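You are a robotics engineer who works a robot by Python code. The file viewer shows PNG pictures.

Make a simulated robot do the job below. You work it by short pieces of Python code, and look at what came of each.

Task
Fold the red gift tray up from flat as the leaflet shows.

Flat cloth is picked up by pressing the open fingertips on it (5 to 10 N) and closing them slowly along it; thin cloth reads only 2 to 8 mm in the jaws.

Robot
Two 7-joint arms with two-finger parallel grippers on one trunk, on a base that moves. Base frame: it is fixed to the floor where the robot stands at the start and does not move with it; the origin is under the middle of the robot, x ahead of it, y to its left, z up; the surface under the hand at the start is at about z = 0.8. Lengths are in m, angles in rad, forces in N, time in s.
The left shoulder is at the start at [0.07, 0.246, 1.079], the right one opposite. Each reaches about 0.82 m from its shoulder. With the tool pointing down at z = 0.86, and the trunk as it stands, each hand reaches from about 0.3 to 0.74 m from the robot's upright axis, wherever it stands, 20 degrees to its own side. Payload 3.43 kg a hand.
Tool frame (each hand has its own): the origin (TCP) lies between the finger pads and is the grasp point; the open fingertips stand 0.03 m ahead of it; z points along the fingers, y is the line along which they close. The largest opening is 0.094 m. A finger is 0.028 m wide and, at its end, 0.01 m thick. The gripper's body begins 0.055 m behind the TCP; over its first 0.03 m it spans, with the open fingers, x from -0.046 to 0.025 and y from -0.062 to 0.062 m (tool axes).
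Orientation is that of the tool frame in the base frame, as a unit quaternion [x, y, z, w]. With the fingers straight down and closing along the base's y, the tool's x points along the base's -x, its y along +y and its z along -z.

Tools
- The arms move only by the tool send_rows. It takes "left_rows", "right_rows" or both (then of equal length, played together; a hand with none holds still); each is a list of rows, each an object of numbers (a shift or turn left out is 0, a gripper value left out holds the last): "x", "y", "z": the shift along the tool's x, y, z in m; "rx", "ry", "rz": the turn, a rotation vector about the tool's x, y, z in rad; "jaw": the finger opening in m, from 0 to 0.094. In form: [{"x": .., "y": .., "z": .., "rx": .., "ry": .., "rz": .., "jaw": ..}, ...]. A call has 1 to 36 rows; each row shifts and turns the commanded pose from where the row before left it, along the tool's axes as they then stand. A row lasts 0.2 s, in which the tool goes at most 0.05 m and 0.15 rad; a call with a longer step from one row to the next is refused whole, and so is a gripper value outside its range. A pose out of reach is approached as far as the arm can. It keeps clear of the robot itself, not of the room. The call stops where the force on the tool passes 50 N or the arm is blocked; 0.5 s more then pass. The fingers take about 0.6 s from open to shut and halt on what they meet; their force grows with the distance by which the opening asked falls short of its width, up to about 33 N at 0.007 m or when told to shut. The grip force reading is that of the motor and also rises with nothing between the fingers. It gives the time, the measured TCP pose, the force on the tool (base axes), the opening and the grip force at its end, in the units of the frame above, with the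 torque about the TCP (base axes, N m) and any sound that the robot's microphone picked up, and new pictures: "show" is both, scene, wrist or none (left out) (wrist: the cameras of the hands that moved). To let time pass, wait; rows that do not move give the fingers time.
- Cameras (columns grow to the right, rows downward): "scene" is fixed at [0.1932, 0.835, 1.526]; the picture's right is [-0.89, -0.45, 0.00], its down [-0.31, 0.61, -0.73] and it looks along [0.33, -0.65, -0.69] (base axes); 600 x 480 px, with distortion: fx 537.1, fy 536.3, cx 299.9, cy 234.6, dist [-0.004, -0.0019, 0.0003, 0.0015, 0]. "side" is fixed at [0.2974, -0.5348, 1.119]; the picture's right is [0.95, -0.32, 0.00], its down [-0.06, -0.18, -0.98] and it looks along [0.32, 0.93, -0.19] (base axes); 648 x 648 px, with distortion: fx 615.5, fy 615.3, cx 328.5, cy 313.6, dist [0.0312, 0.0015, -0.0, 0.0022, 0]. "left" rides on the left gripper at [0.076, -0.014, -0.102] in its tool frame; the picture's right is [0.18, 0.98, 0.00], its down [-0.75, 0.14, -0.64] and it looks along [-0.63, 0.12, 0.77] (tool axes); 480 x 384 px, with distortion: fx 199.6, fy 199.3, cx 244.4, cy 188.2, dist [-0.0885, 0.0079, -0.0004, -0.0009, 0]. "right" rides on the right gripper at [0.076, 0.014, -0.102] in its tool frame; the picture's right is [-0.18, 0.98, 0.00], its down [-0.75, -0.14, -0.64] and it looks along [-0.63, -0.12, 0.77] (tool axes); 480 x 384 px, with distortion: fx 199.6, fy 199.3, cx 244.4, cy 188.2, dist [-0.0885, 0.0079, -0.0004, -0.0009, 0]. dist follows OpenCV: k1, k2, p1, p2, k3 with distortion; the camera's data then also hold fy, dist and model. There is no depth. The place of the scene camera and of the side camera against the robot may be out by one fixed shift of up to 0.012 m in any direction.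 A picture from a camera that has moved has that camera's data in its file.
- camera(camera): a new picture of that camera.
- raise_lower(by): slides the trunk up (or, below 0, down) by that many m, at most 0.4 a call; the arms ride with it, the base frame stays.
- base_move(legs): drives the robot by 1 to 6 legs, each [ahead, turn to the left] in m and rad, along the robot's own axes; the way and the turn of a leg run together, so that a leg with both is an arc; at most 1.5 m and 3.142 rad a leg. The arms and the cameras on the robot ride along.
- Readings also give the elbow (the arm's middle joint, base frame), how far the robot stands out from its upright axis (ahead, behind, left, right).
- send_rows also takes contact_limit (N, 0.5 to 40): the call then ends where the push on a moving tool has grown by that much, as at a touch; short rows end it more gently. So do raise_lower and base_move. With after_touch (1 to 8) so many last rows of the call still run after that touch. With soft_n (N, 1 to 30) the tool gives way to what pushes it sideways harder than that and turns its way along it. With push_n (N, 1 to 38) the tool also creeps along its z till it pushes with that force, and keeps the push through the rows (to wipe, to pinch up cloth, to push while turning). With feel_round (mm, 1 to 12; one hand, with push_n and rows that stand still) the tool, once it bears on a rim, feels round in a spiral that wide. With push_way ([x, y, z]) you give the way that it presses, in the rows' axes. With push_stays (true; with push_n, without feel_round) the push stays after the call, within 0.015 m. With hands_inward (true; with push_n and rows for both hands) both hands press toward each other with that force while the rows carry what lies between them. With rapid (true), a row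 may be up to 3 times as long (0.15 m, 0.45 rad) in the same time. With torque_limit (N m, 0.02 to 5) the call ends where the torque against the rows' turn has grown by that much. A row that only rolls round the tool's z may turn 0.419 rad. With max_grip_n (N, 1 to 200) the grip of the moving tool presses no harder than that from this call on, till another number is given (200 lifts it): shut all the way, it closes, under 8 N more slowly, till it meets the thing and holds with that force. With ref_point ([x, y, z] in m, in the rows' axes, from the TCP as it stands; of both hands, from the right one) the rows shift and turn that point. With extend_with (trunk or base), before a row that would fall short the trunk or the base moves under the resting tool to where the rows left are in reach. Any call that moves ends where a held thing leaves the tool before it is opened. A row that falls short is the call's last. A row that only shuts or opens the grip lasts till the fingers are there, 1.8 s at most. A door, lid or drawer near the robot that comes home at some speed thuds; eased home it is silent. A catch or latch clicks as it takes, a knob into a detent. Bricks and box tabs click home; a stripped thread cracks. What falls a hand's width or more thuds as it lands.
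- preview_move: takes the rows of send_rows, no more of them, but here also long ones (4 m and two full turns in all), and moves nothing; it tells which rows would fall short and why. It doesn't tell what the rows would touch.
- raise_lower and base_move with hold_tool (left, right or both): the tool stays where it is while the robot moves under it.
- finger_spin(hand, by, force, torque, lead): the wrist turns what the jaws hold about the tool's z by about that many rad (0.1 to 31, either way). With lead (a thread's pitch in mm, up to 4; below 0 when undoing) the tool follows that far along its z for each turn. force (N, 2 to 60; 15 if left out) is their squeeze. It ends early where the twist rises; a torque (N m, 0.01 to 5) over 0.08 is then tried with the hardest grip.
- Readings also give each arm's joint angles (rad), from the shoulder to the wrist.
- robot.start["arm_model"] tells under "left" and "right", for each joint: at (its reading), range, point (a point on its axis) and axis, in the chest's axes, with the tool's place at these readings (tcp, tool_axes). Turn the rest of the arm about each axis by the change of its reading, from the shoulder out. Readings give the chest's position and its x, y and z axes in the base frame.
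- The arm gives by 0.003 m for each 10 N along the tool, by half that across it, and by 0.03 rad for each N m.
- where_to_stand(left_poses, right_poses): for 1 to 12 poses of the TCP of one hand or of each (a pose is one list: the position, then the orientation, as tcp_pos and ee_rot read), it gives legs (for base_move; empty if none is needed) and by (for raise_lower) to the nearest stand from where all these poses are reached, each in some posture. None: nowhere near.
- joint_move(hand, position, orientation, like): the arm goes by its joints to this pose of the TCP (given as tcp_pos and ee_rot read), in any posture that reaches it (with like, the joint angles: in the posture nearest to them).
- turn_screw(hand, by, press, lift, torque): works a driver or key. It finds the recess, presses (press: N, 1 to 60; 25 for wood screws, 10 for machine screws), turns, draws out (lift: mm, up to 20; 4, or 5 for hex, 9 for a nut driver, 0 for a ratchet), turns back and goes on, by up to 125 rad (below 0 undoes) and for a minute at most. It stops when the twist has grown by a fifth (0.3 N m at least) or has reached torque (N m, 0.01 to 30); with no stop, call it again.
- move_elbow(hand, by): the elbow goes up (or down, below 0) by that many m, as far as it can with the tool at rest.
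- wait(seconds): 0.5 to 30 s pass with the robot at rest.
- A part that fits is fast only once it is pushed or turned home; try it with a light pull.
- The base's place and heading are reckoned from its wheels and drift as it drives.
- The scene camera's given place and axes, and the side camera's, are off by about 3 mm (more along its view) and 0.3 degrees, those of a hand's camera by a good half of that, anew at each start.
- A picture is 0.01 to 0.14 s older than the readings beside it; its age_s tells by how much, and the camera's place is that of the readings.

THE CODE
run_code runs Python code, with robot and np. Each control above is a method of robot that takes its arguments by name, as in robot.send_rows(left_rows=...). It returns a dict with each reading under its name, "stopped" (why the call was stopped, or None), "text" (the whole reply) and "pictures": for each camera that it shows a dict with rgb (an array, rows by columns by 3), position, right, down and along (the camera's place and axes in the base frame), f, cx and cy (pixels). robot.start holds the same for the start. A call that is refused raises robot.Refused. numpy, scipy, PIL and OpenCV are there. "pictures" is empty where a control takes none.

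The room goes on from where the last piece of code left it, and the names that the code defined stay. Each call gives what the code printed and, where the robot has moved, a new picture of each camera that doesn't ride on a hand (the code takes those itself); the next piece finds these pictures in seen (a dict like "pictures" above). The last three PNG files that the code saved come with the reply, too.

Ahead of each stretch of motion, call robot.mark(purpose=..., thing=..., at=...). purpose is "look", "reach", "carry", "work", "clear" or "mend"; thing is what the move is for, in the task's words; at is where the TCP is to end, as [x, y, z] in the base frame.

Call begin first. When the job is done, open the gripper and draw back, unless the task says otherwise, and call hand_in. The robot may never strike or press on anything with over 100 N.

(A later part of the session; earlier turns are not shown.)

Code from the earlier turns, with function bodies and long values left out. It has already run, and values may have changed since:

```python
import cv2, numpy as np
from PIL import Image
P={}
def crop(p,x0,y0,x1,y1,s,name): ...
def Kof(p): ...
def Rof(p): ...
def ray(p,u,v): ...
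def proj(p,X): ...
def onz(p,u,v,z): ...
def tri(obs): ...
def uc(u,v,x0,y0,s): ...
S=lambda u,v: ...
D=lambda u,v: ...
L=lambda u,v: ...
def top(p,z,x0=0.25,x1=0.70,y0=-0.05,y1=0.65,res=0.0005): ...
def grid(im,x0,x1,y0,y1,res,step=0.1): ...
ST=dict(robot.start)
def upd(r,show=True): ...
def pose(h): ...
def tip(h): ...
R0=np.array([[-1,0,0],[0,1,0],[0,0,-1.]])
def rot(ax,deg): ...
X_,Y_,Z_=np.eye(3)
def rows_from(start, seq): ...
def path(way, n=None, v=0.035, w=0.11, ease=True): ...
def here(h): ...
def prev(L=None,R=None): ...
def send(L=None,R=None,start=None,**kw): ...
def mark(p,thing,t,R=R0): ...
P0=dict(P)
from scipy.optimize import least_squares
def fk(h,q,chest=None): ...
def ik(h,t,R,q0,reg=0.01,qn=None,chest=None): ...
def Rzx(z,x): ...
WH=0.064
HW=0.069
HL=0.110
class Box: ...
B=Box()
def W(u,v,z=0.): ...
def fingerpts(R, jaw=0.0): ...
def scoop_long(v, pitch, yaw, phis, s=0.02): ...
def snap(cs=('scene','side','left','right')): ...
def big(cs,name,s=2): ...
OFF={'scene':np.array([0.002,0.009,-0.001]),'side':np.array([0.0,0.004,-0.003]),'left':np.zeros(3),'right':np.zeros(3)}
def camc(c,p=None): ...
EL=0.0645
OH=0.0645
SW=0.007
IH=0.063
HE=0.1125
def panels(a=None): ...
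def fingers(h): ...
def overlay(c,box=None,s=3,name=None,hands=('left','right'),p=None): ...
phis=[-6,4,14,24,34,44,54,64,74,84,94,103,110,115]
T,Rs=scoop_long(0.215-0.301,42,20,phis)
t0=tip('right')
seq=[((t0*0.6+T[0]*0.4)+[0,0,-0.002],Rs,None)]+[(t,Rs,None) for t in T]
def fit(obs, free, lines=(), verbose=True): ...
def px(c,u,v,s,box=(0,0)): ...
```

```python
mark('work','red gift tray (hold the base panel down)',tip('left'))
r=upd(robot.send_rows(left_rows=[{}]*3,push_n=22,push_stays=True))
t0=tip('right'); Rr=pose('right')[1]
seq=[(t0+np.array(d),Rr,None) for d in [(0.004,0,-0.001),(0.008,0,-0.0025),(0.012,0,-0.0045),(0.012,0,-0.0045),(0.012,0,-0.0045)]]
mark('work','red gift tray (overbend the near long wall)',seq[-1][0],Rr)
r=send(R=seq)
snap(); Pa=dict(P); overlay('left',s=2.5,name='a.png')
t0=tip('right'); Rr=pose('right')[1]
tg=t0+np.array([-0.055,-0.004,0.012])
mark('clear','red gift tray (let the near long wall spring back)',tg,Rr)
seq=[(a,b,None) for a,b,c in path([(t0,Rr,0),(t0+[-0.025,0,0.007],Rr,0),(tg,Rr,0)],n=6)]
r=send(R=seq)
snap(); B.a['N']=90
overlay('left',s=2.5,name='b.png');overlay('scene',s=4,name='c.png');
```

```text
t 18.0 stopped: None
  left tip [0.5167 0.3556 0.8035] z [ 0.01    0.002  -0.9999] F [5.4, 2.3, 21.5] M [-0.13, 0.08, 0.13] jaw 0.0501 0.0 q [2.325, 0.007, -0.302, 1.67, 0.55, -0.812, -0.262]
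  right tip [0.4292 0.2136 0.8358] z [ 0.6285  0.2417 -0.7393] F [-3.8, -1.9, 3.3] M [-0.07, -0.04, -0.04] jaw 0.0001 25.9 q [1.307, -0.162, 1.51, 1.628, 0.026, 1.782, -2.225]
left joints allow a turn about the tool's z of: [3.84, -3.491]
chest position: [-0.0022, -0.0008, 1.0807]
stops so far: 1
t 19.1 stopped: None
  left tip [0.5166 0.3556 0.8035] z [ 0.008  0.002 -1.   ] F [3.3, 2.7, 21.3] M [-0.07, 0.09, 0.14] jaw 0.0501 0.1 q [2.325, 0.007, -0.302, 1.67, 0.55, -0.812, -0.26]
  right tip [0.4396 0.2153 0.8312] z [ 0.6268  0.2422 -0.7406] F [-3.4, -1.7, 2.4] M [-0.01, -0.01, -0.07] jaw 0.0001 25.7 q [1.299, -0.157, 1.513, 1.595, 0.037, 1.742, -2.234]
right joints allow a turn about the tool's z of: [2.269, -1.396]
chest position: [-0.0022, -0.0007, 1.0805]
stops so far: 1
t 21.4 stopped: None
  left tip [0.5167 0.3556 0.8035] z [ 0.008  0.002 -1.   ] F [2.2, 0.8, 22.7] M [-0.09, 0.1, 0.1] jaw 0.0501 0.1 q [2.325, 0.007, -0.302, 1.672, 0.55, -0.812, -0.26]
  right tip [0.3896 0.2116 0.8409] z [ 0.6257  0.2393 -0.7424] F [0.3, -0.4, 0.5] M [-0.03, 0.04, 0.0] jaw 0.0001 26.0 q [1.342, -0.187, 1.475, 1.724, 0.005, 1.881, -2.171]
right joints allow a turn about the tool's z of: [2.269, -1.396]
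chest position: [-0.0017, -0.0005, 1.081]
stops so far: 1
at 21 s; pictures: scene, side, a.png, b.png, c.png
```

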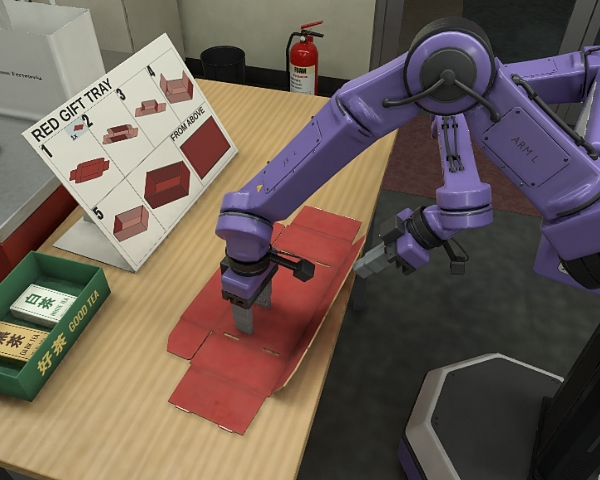

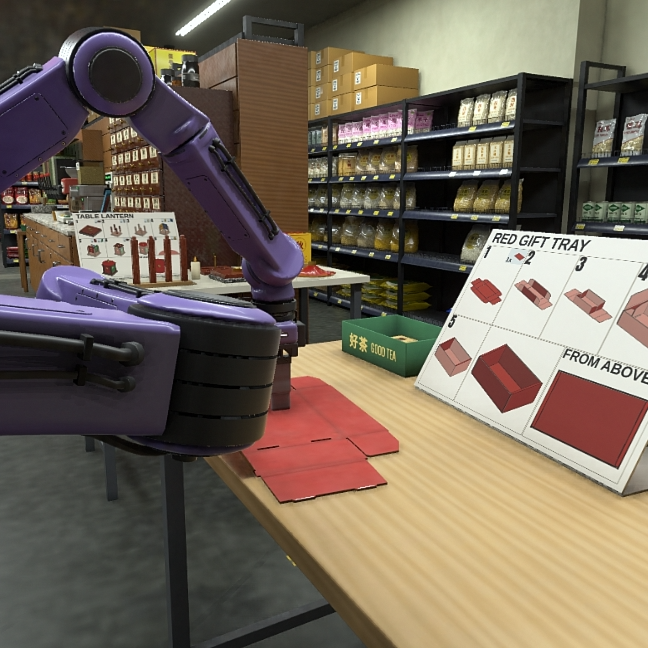

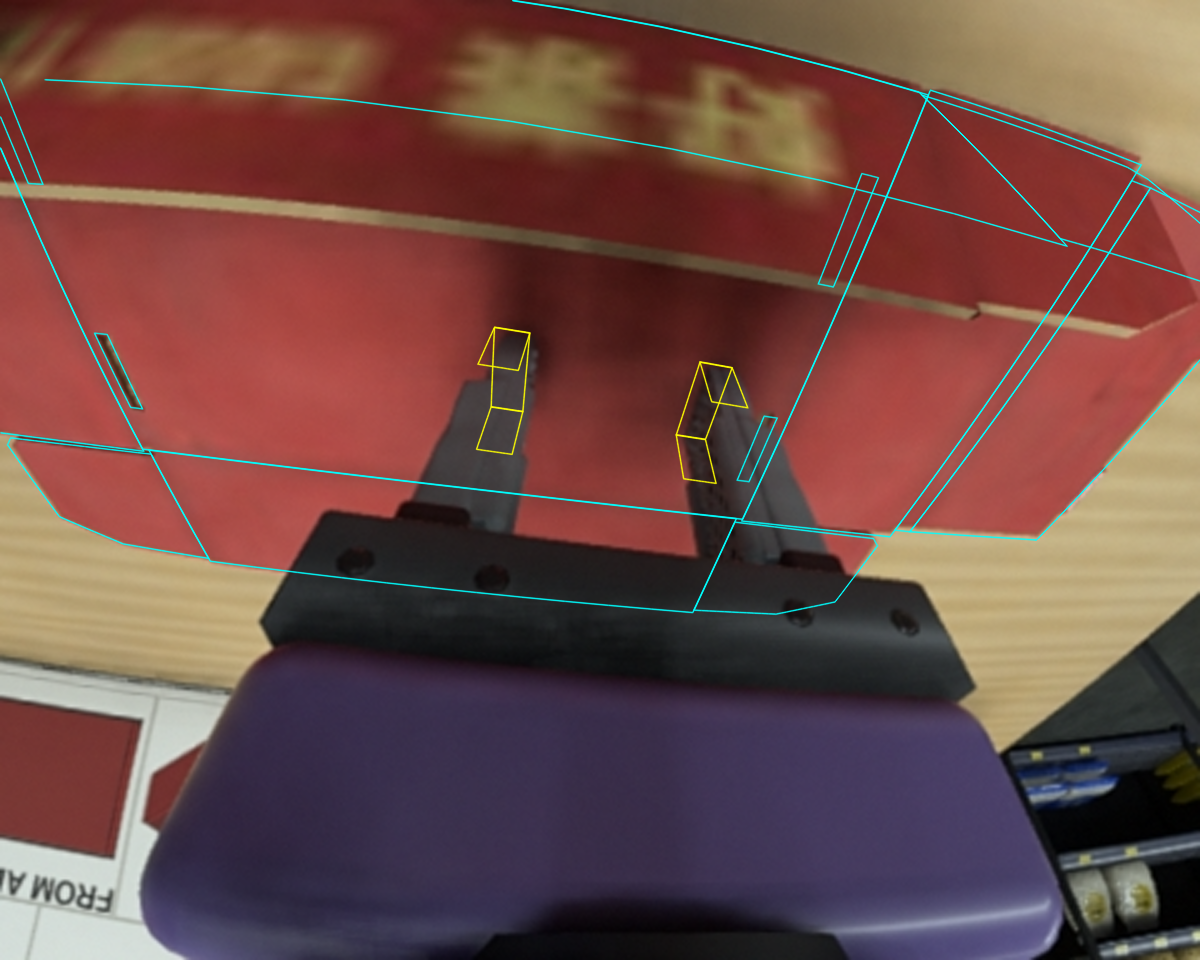

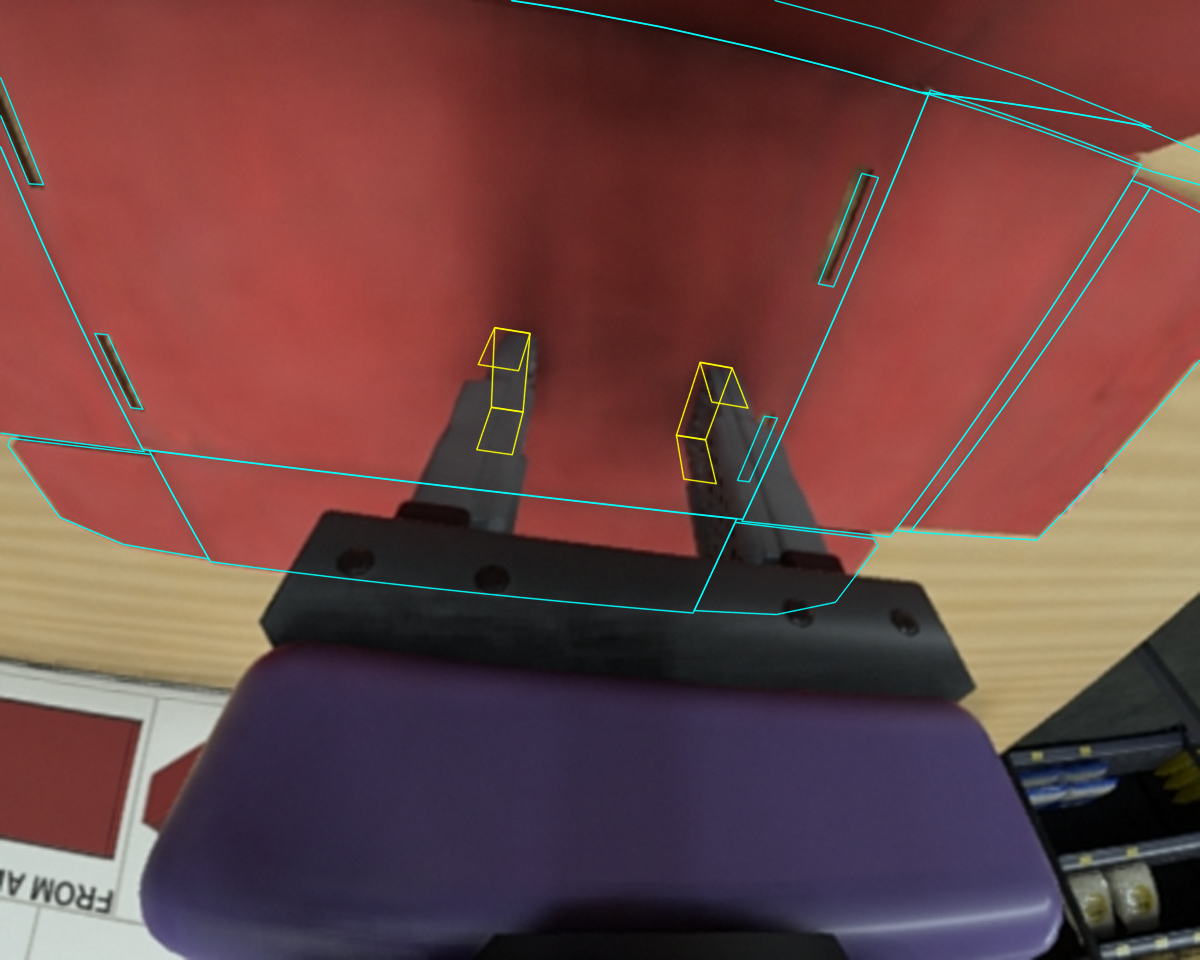

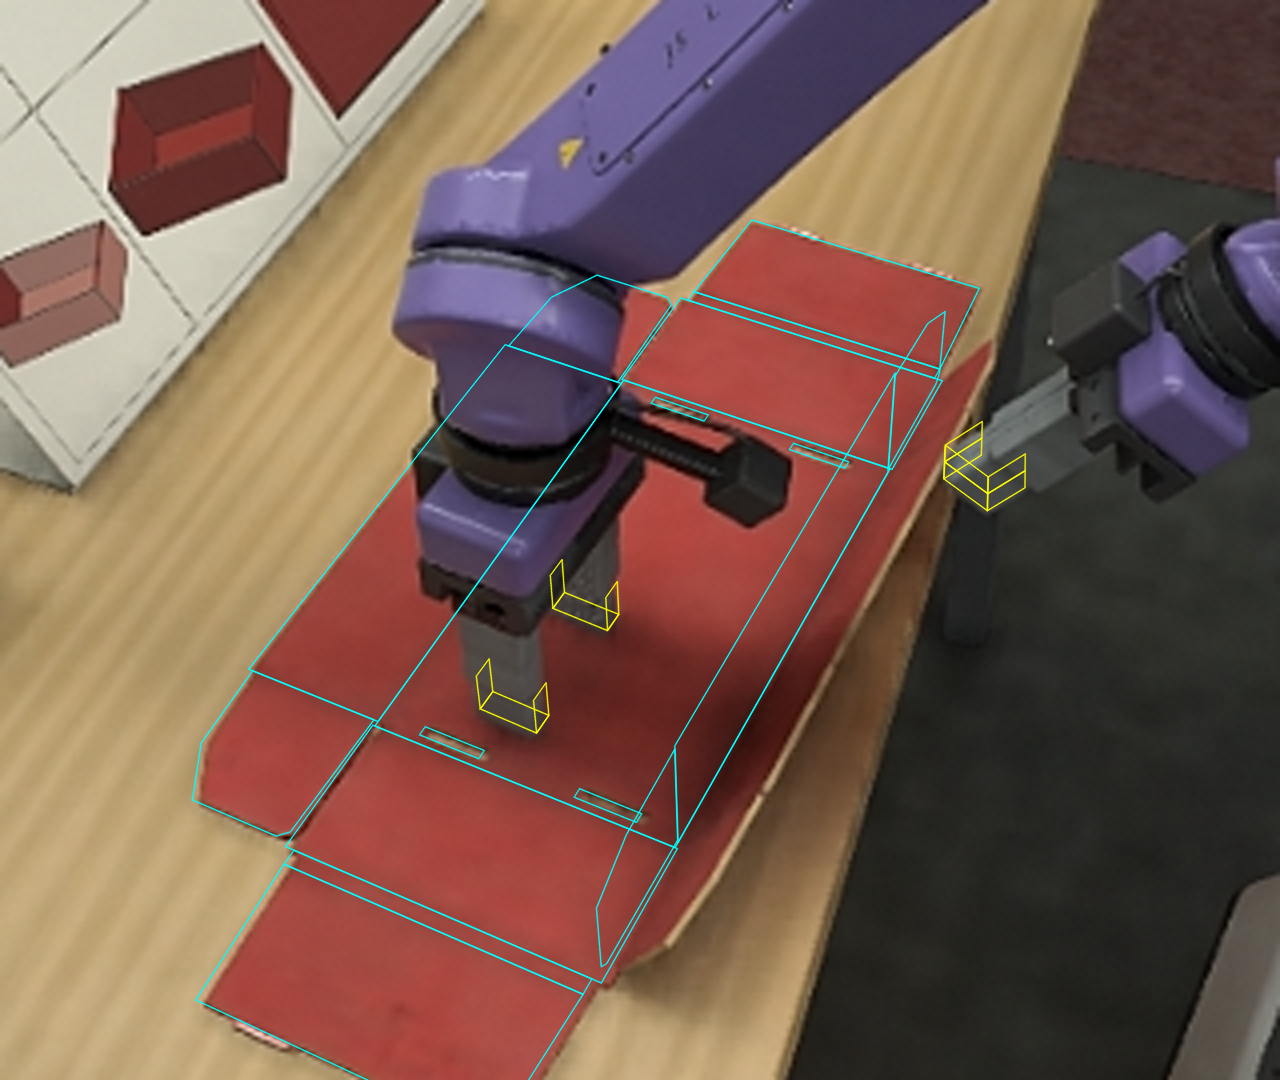

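```python
def sbox(c):
    pc=camc(c);H,Wd=pc['rgb'].shape[:2];uv=proj(pc,W(0,0,0.03))[0]; return (int(max(0,uv[0]-160)),int(max(0,uv[1]-135)),int(min(Wd,uv[0]+160)),int(min(H,uv[1]+135)))
sb=sbox('scene')
Pn=dict(P); P.update(Pa)
fit([],['N'],lines=[('left','N',2,3,*px('left',600,254,2.5)),('left','N',2,3,*px('left',200,208,2.5)),('left','N',2,3,*px('left',960,317,2.5))])
P.update(Pn)
fit([('scene','N',2,*px('scene',762,792,4,sb))],['N'])
overlay('scene',s=4,name='a.png');overlay('right',s=2.5,name='b.png');
Image.fromarray(cv2.resize(P0['scene']['rgb'][60:250,60:210],None,fx=6,fy=6,interpolation=cv2.INTER_CUBIC)).save('c.png')
```

```text
{'N': np.float64(121.0)} rms mm 0.51
{'N': np.float64(56.8)} rms mm 0.83
at 21 s; pictures: a.png, b.png, c.png
```

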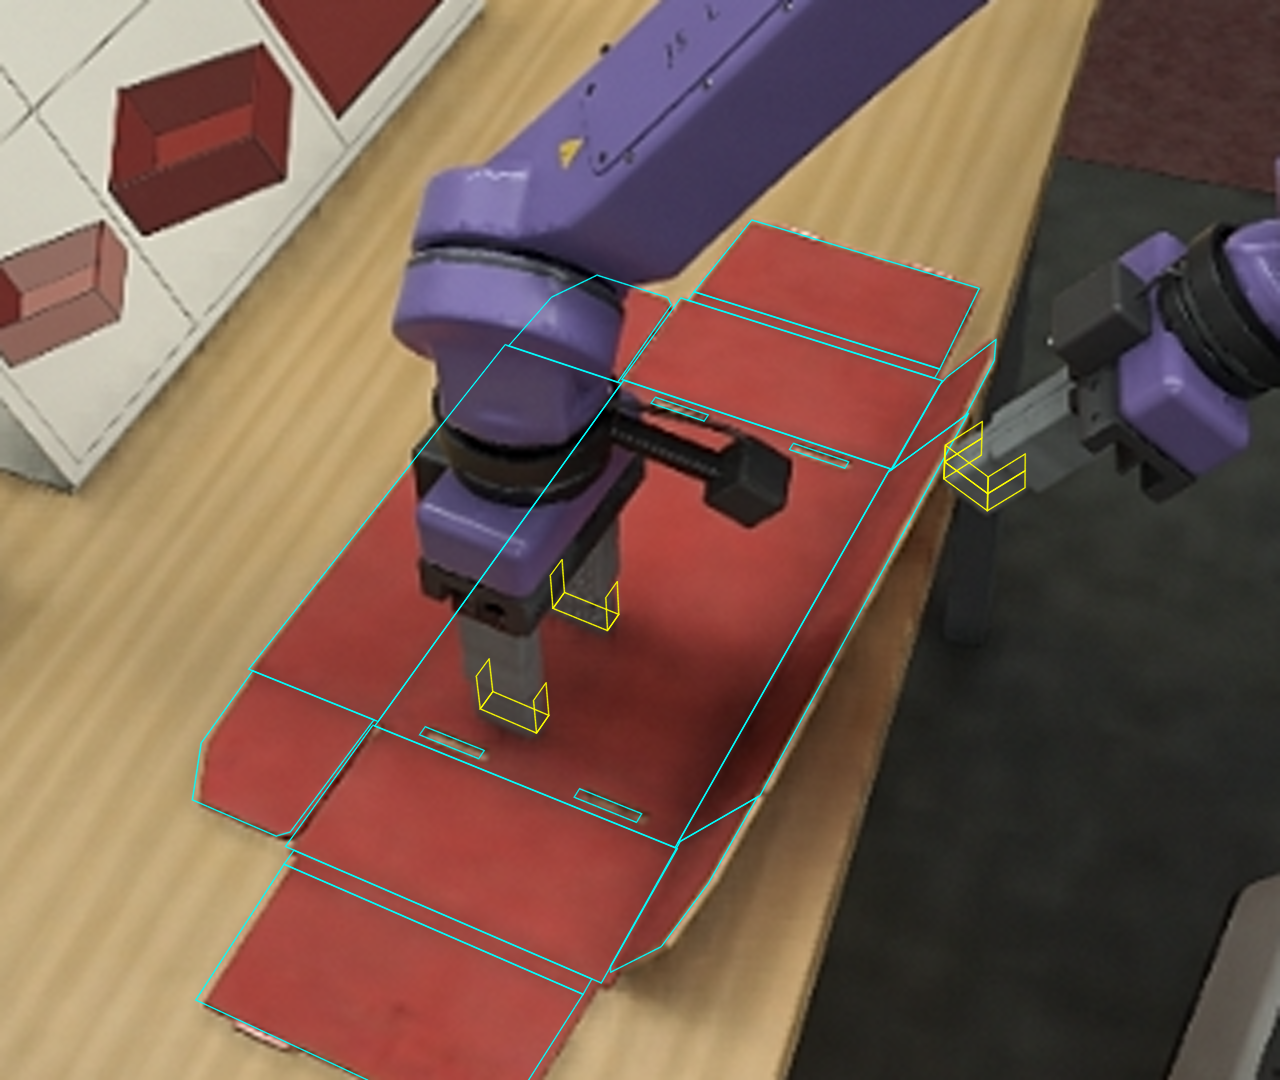

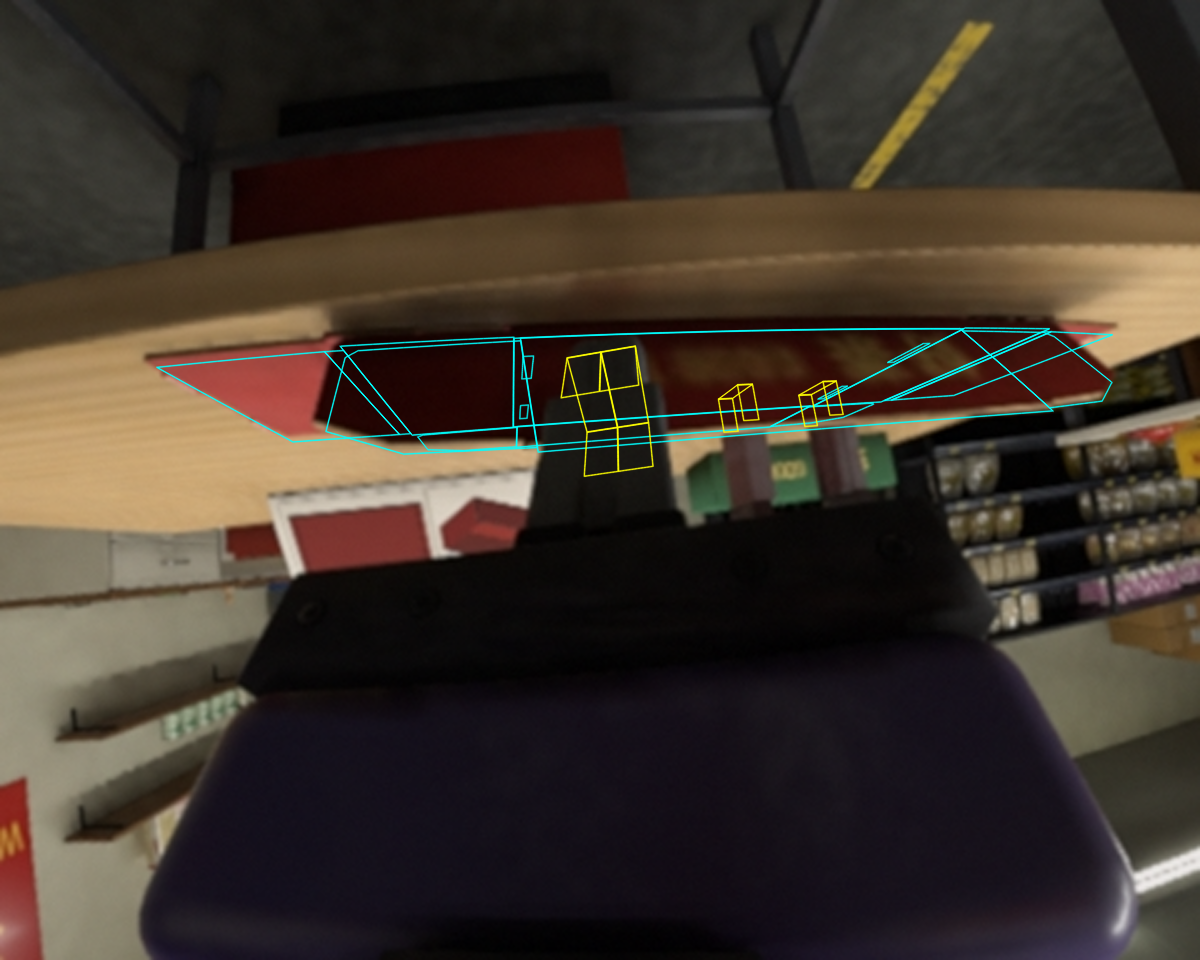

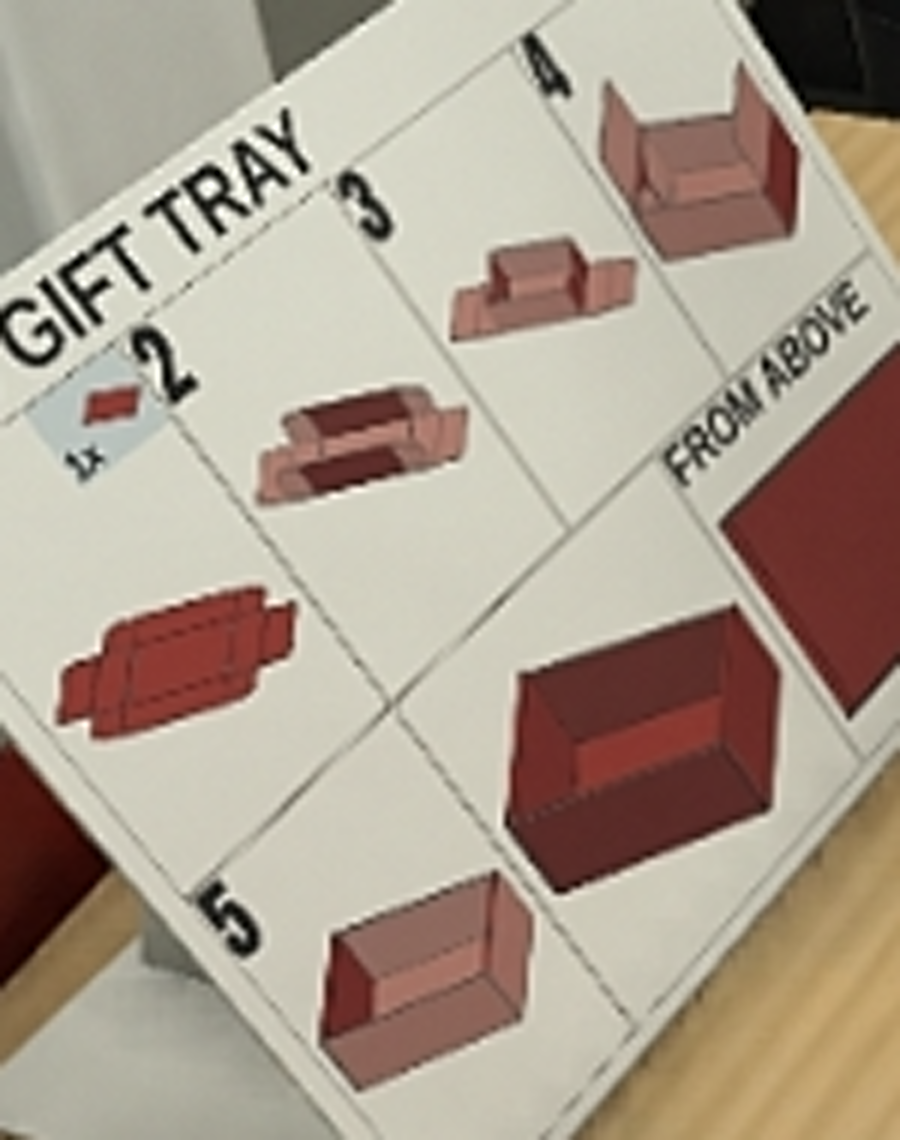

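```python
TH=0.003
def long_pose(ph,v,pitch,yaw,r=0.052,s=0.02):
    Rb=rot(Z_,yaw)@rot(Y_,-pitch)@R0; a=Rb[:,2]; C=fingerpts(Rb)
    f=np.radians(ph); d=np.array([-np.cos(f),0,np.sin(f)]); n=np.array([np.sin(f),0,np.cos(f)])
    if a@n<0:
        m=np.array([-a[2],0,a[0]]); c=C[np.argmax(C@m)]; p=d*WH+a*s
    else:
        c=C[np.argmax(C@n)]; p=d*r
    p=p-c-n*TH
    return (W(-HW+p[0],v,p[2]),rot(Z_,B.yaw)@Rb,None)
phs=[66,78,92,106,120,133,144,152,157]
seq=[long_pose(p,-0.088,np.interp(p,[80,157],[42,22]),20,r=np.interp(p,[57,120],[0.054,0.051])) for p in phs]
back=[long_pose(p,-0.088,np.interp(p,[80,157],[42,22]),20,r=0.052) for p in [148,130,110,90]]
back+=[(np.array([0.392,0.211,0.845]),seq[0][1],None),(np.array([0.372,0.208,0.848]),seq[0][1],None),(np.array([0.365,0.206,0.85]),seq[0][1],None)]
print(np.array([s[0] for s in seq+back]))
rr=prev(R=seq+back)
if 'every row' in rr['text']:
    mark('work','red gift tray (overbend the near long wall so that it stays up)',seq[-1][0],seq[-1][1])
    r=send(R=seq+[seq[-1]]*4)
    snap(); Pa=dict(P); B.a['N']=157; overlay('left',s=2.5,name='a.png'); overlay('scene',s=4,name='b.png')
```

```text
[[0.3961 0.211  0.8411]
 [0.4067 0.2113 0.8446]
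 [0.419  0.2117 0.8464]
 [0.431  0.2121 0.8451]
 [0.4421 0.2125 0.841 ]
 [0.4514 0.2128 0.8354]
 [0.458  0.213  0.8291]
 [0.462  0.2131 0.8237]
 [0.4875 0.214  0.8302]
 [0.461  0.2131 0.827 ]
 [0.4501 0.2127 0.8377]
 [0.4345 0.2122 0.8447]
 [0.4172 0.2117 0.8459]
 [0.392  0.211  0.845 ]
 [0.372  0.208  0.848 ]
 [0.365  0.206  0.85  ]]
every row is in reach
t 24.0 stopped: stopped in row 12 (left hand): the force on the tool passed its limit at 61 N (the readings are from after the stop); the commanded pose is now the measured one
  left tip [0.5171 0.3557 0.8037] z [ 0.002  0.    -1.   ] F [-0.4, -0.6, 2.5] M [-0.02, 0.08, 0.07] jaw 0.0501 0.1 q [2.328, 0.005, -0.302, 1.67, 0.55, -0.826, -0.251]
  right tip [0.4826 0.2159 0.8313] z [ 0.3423  0.1428 -0.9287] F [-0.9, -1.6, 6.0] M [-0.03, -0.11, -0.04] jaw 0.0001 25.6 q [1.337, -0.264, 1.684, 1.196, 0.428, 1.754, -2.623]
right joints allow a turn about the tool's z of: [2.094, -0.524]
chest position: [-0.0001, -0.0007, 1.0785]
stops so far: 2, the hardest at 61 N
stopped in row 12 (left hand): the force on the tool passed its limit at 61 N (the readings are from after the stop); the commanded pose is now the measured one
at 24 s; hardest force stop 61 N; pictures: scene, side, a.png, b.png
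```

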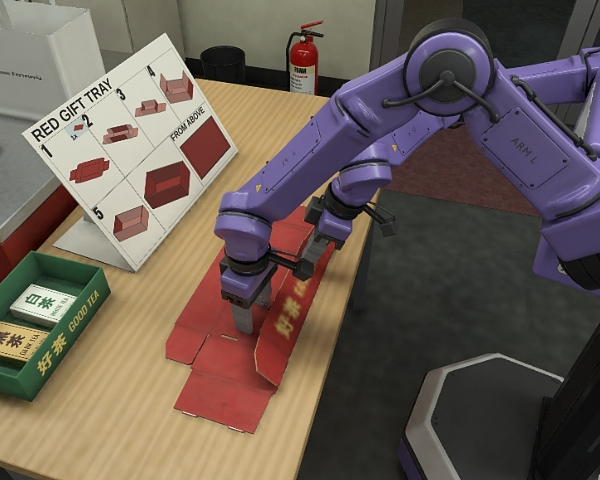

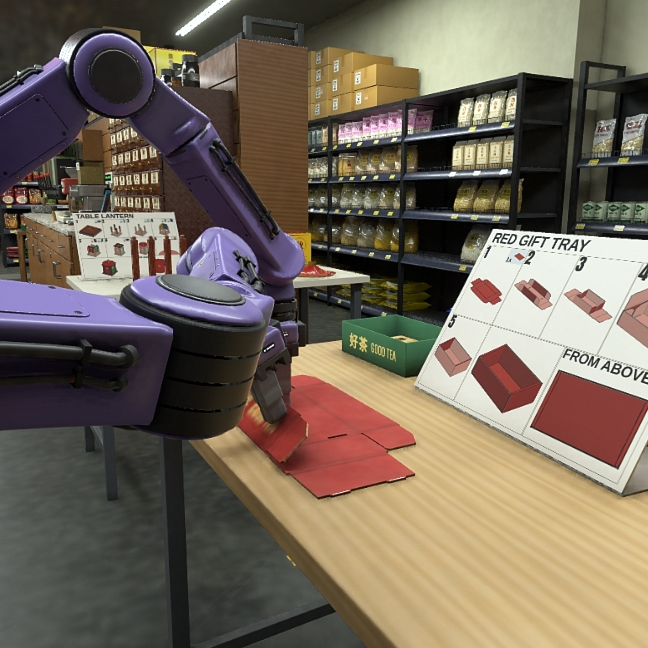

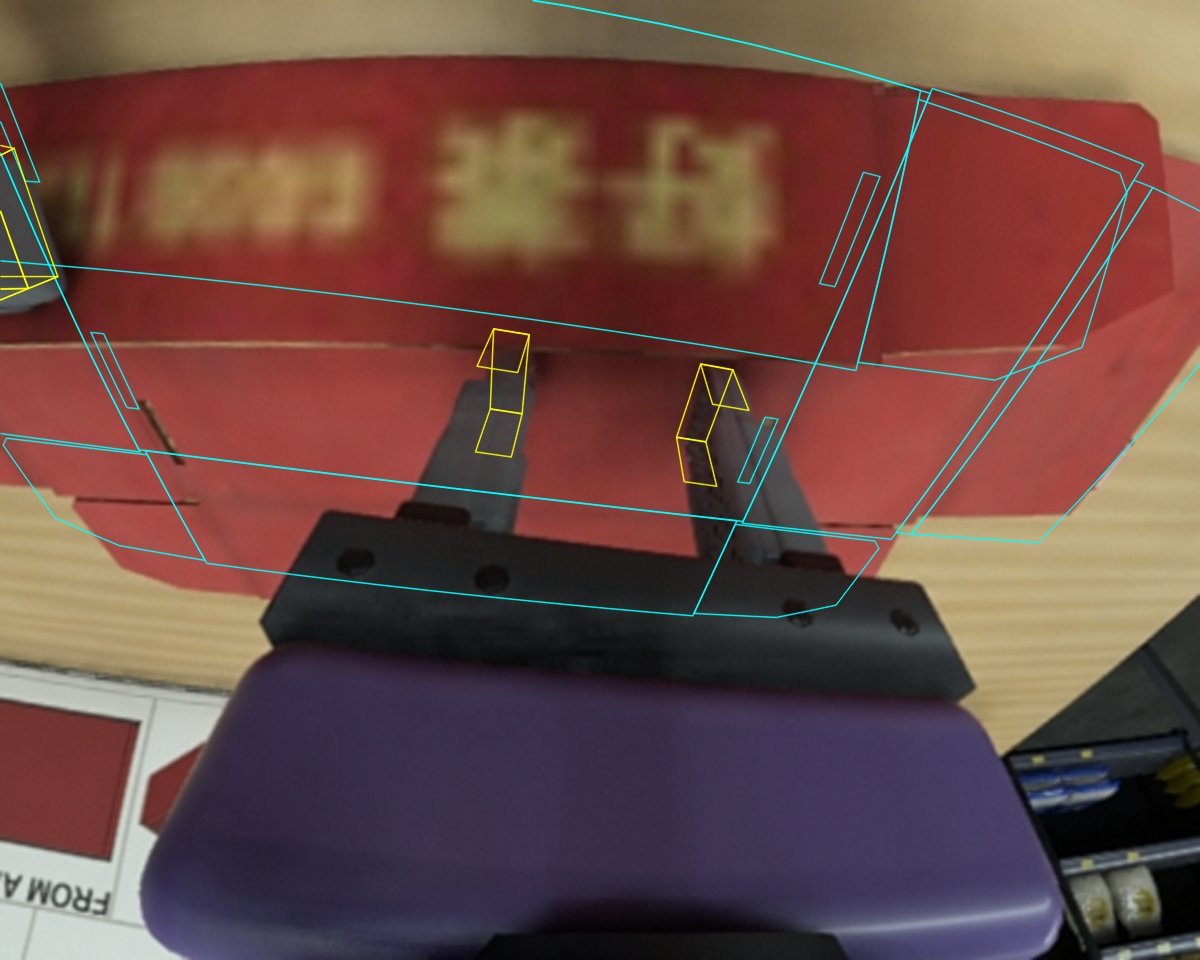

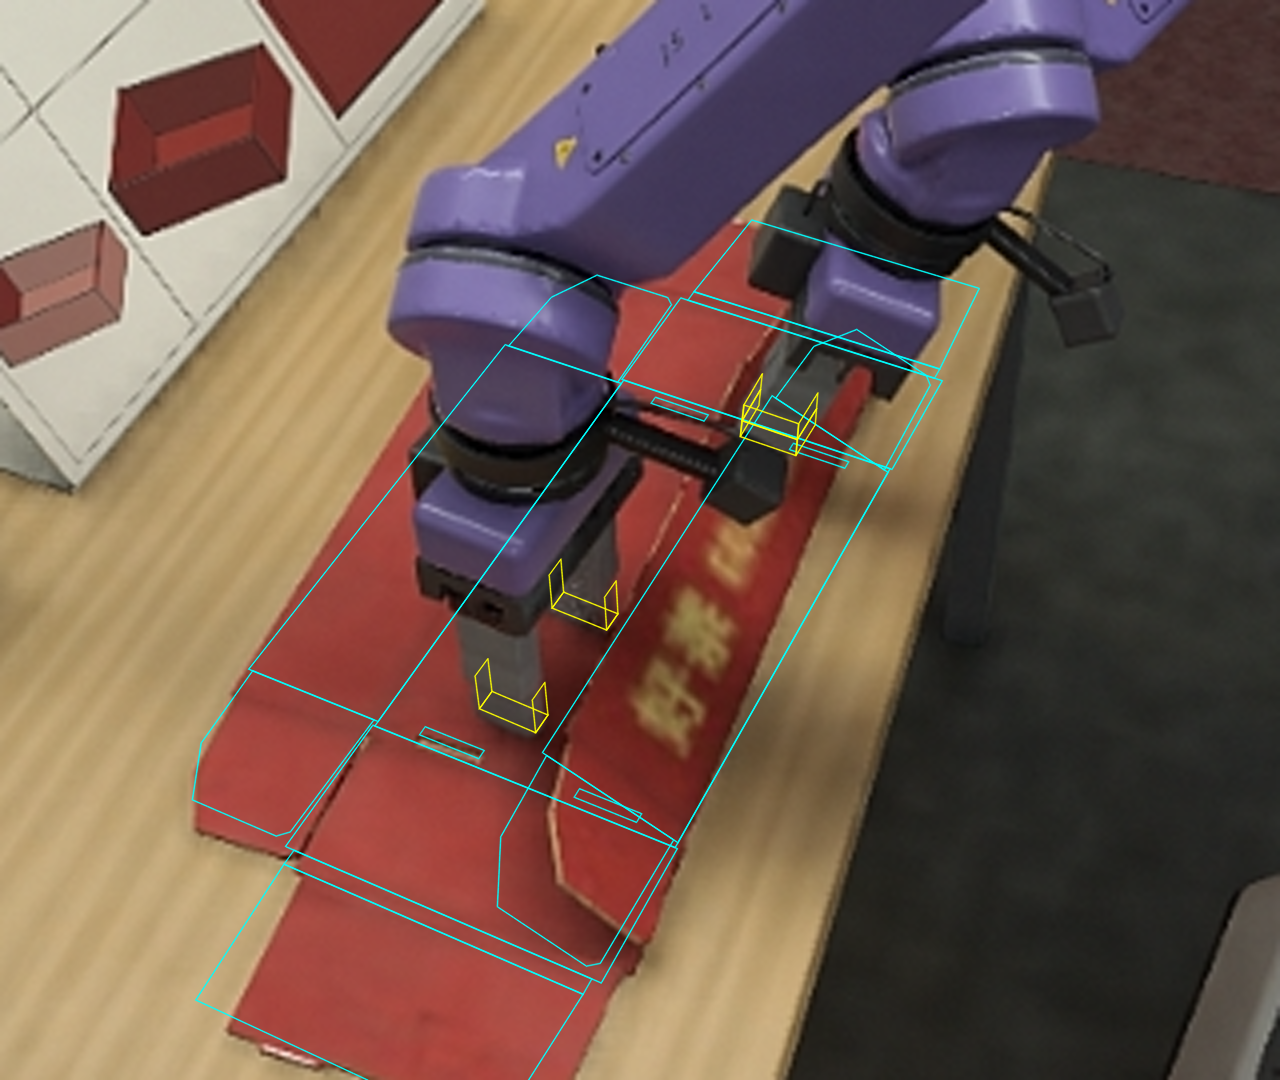

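```python
sb=sbox('scene')
fit([('left','slotR1','c',*px('left',163,432,2.5)),('left','Li',2,*px('left',1067,514,2.5)),('left','FR',0,*px('left',200,503,2.5)),('scene','Li',2,*px('scene',229,1031,4,sb))],['x','y','yaw'])
fit([('left','N',2,*px('left',882,365,2.5))],['N'],lines=[('left','N',2,3,*px('left',400,352,2.5)),('left','N',2,3,*px('left',100,346,2.5))])
overlay('left',s=2.5,name='a.png'); overlay('side',box=(220,340,440,520),s=5,name='b.png');overlay('right',s=2.5,name='c.png');
def toB(p): return rot(Z_,B.yaw).T@(np.array(p)-B.c)
print(toB(tip('left')),toB(tip('right')),[toB(tip('right')+c) for c in fingerpts(pose('right')[1])])
print([toB(tip('left')+c) for c in fingerpts(pose('left')[1],0.05)])
```

```text
{'x': np.float64(511.7), 'y': np.float64(302.8), 'yaw': np.float64(8.6)} rms mm 1.25
{'N': np.float64(144.4)} rms mm 0.51
[0.0132 0.0515 0.0013] [-0.0419 -0.0816  0.0289] [array([-0.0274, -0.0884,  0.0339]), array([-0.032 , -0.069 ,  0.0339]), array([-0.0518, -0.0942,  0.0239]), array([-0.0564, -0.0748,  0.0239])]
[array([0.0215, 0.0149, 0.0013]), array([0.0316, 0.0841, 0.0013]), array([-0.0052,  0.0188,  0.0012]), array([0.0049, 0.088 , 0.0012])]
at 24 s; pictures: a.png, b.png, c.png
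```

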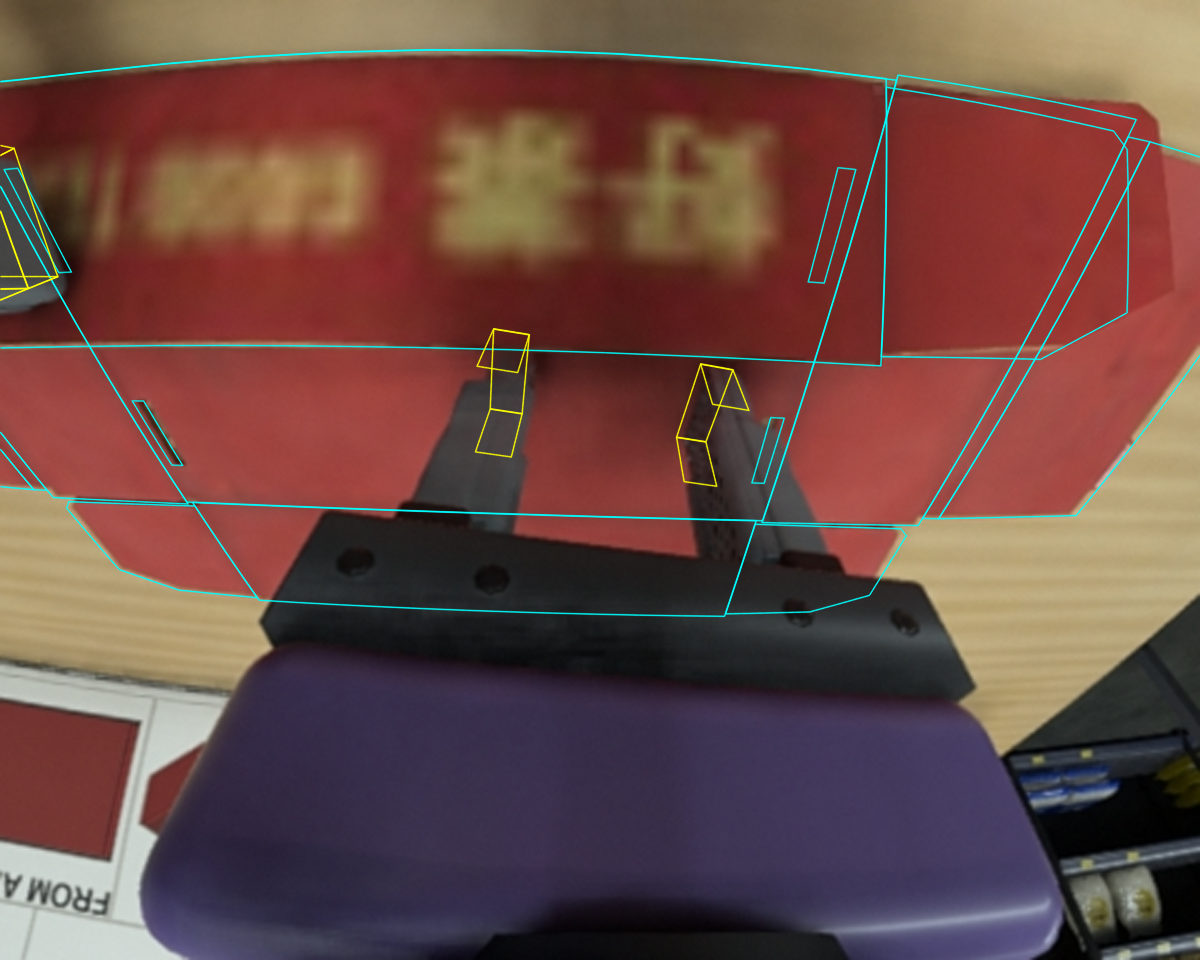

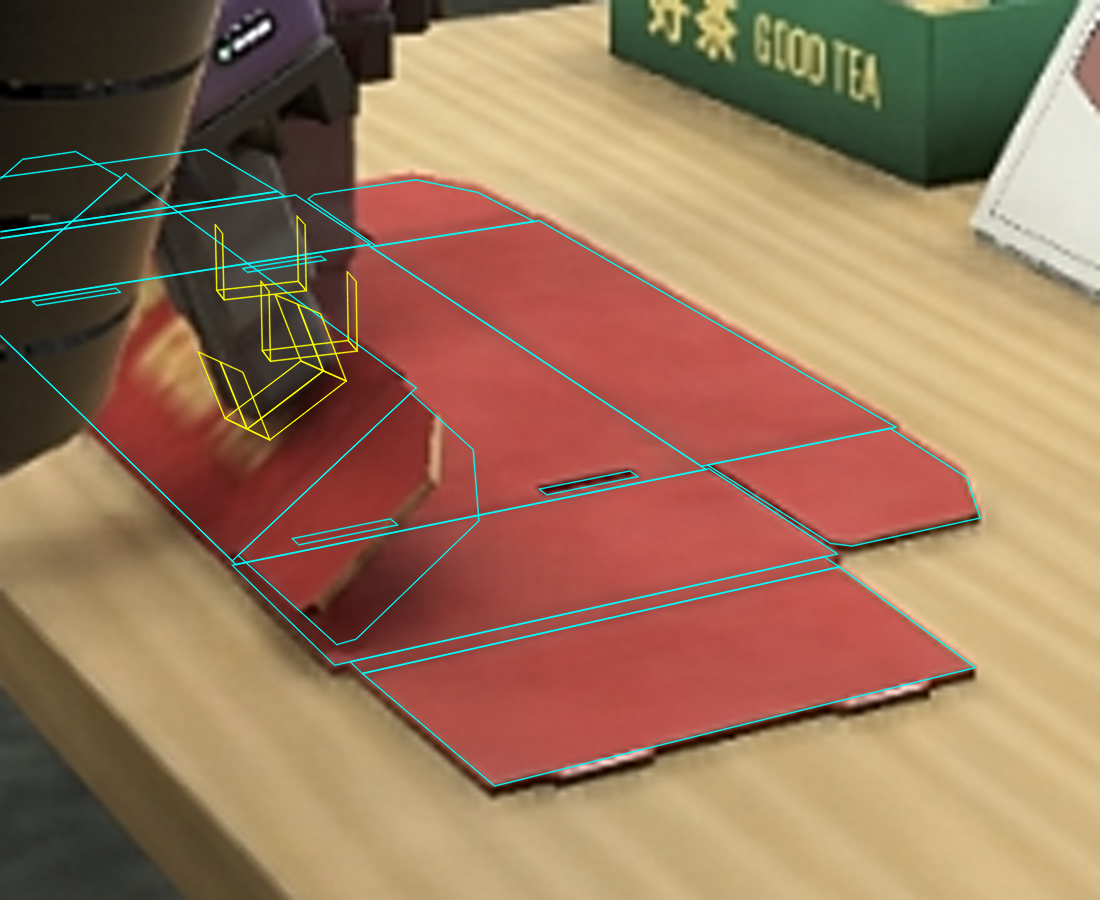

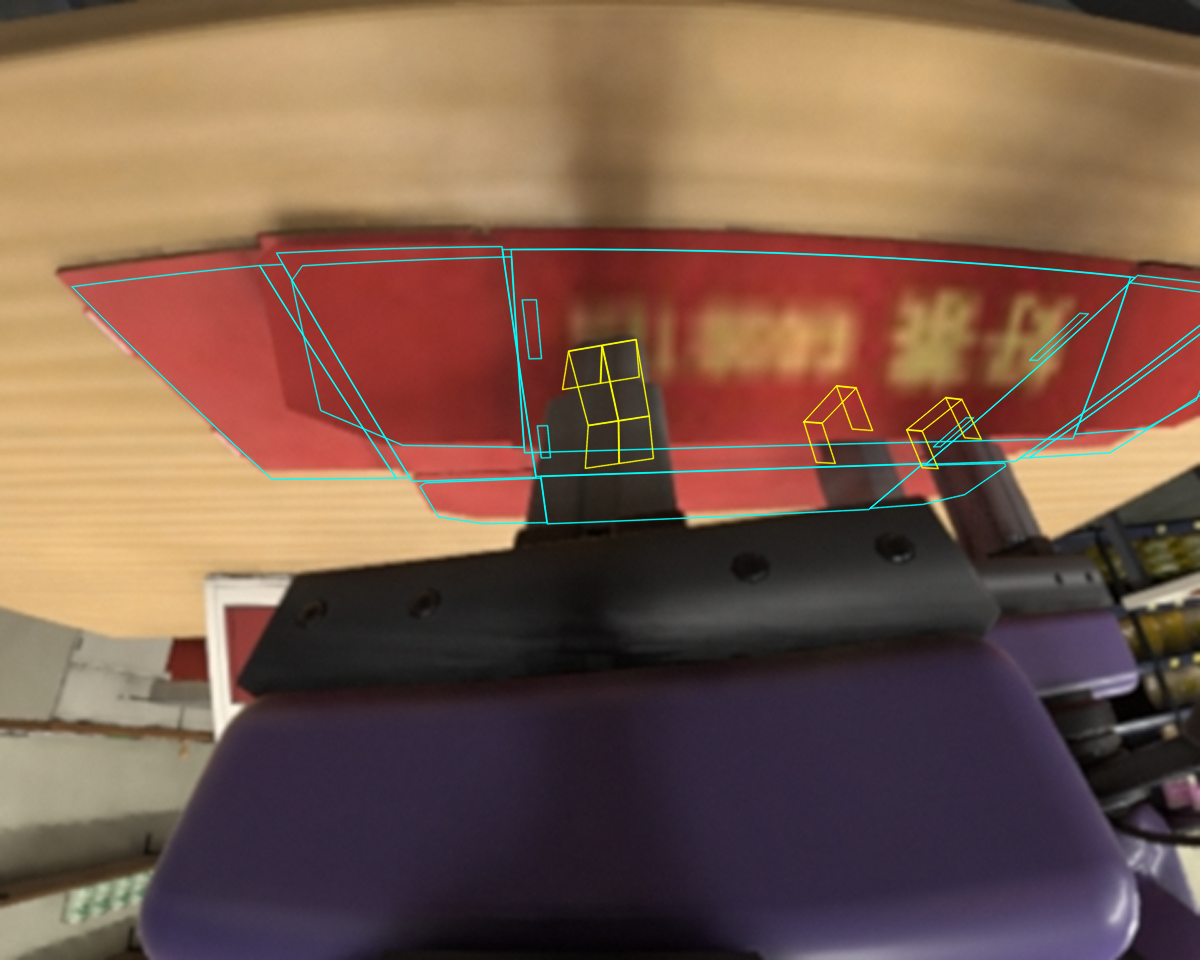

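```python
def long_pose(ph,v,pitch,yaw,rc=0.045,gap=0.):
    Rb=rot(Z_,yaw)@rot(Y_,-pitch)@R0; C=fingerpts(Rb)
    f=np.radians(ph); d=np.array([-np.cos(f),0,np.sin(f)]); n=np.array([np.sin(f),0,np.cos(f)])
    p=d*rc-n*(TH+gap+np.max(C@n))
    return (W(-HW+p[0],v,p[2]),rot(Z_,B.yaw)@Rb,None)
back=[long_pose(p,-0.083,pt,13,rc=rc) for p,pt,rc in [(139,22,0.040),(128,24,0.042),(113,27,0.045),(97,30,0.047),(80,33,0.05),(64,36,0.056)]]
back+=[(back[-1][0]+np.array(d),back[-1][1],None) for d in [(-0.014,-0.002,0.001),(-0.021,-0.003,0.002)]]
print(tip('right'));print(np.array([s[0] for s in back]))
st=np.linalg.norm(np.diff([tip('right')]+[s[0] for s in back],axis=0),axis=1);print(st)
assert st.max()<0.02
mark('clear','red gift tray (let the near long wall spring back)',back[-1][0],back[-1][1])
r=send(R=back)
snap(); B.a['N']=80; overlay('left',s=2.5,name='a.png'); overlay('scene',s=4,name='b.png');overlay('right',s=2.5,name='c.png');
```

```text
[0.4826 0.2159 0.8313]
[[0.4802 0.2141 0.8352]
 [0.4731 0.213  0.8422]
 [0.4611 0.2112 0.8491]
 [0.4462 0.2089 0.851 ]
 [0.4305 0.2065 0.8487]
 [0.4157 0.2043 0.8449]
 [0.4017 0.2023 0.8459]
 [0.3947 0.2013 0.8469]]
[0.0049 0.0101 0.0139 0.0152 0.0161 0.0155 0.0142 0.0071]
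t 27.1 stopped: None
  left tip [0.5175 0.3569 0.8024] z [ 0.002  0.    -1.   ] F [0.0, -0.7, 5.0] M [0.04, 0.03, 0.02] jaw 0.0501 0.1 q [2.323, 0.007, -0.302, 1.669, 0.55, -0.819, -0.255]
  right tip [0.3943 0.1995 0.8455] z [ 0.548   0.2205 -0.8069] F [0.0, -0.2, 0.1] M [0.04, -0.02, 0.0] jaw 0.0001 25.6 q [1.365, -0.147, 1.527, 1.728, 0.143, 1.871, -2.234]
right joints allow a turn about the tool's z of: [2.618, -1.396]
chest position: [-0.0, -0.0015, 1.0822]
stops so far: 2, the hardest at 61 N
at 27 s; pictures: scene, side, a.png, b.png, c.png
```

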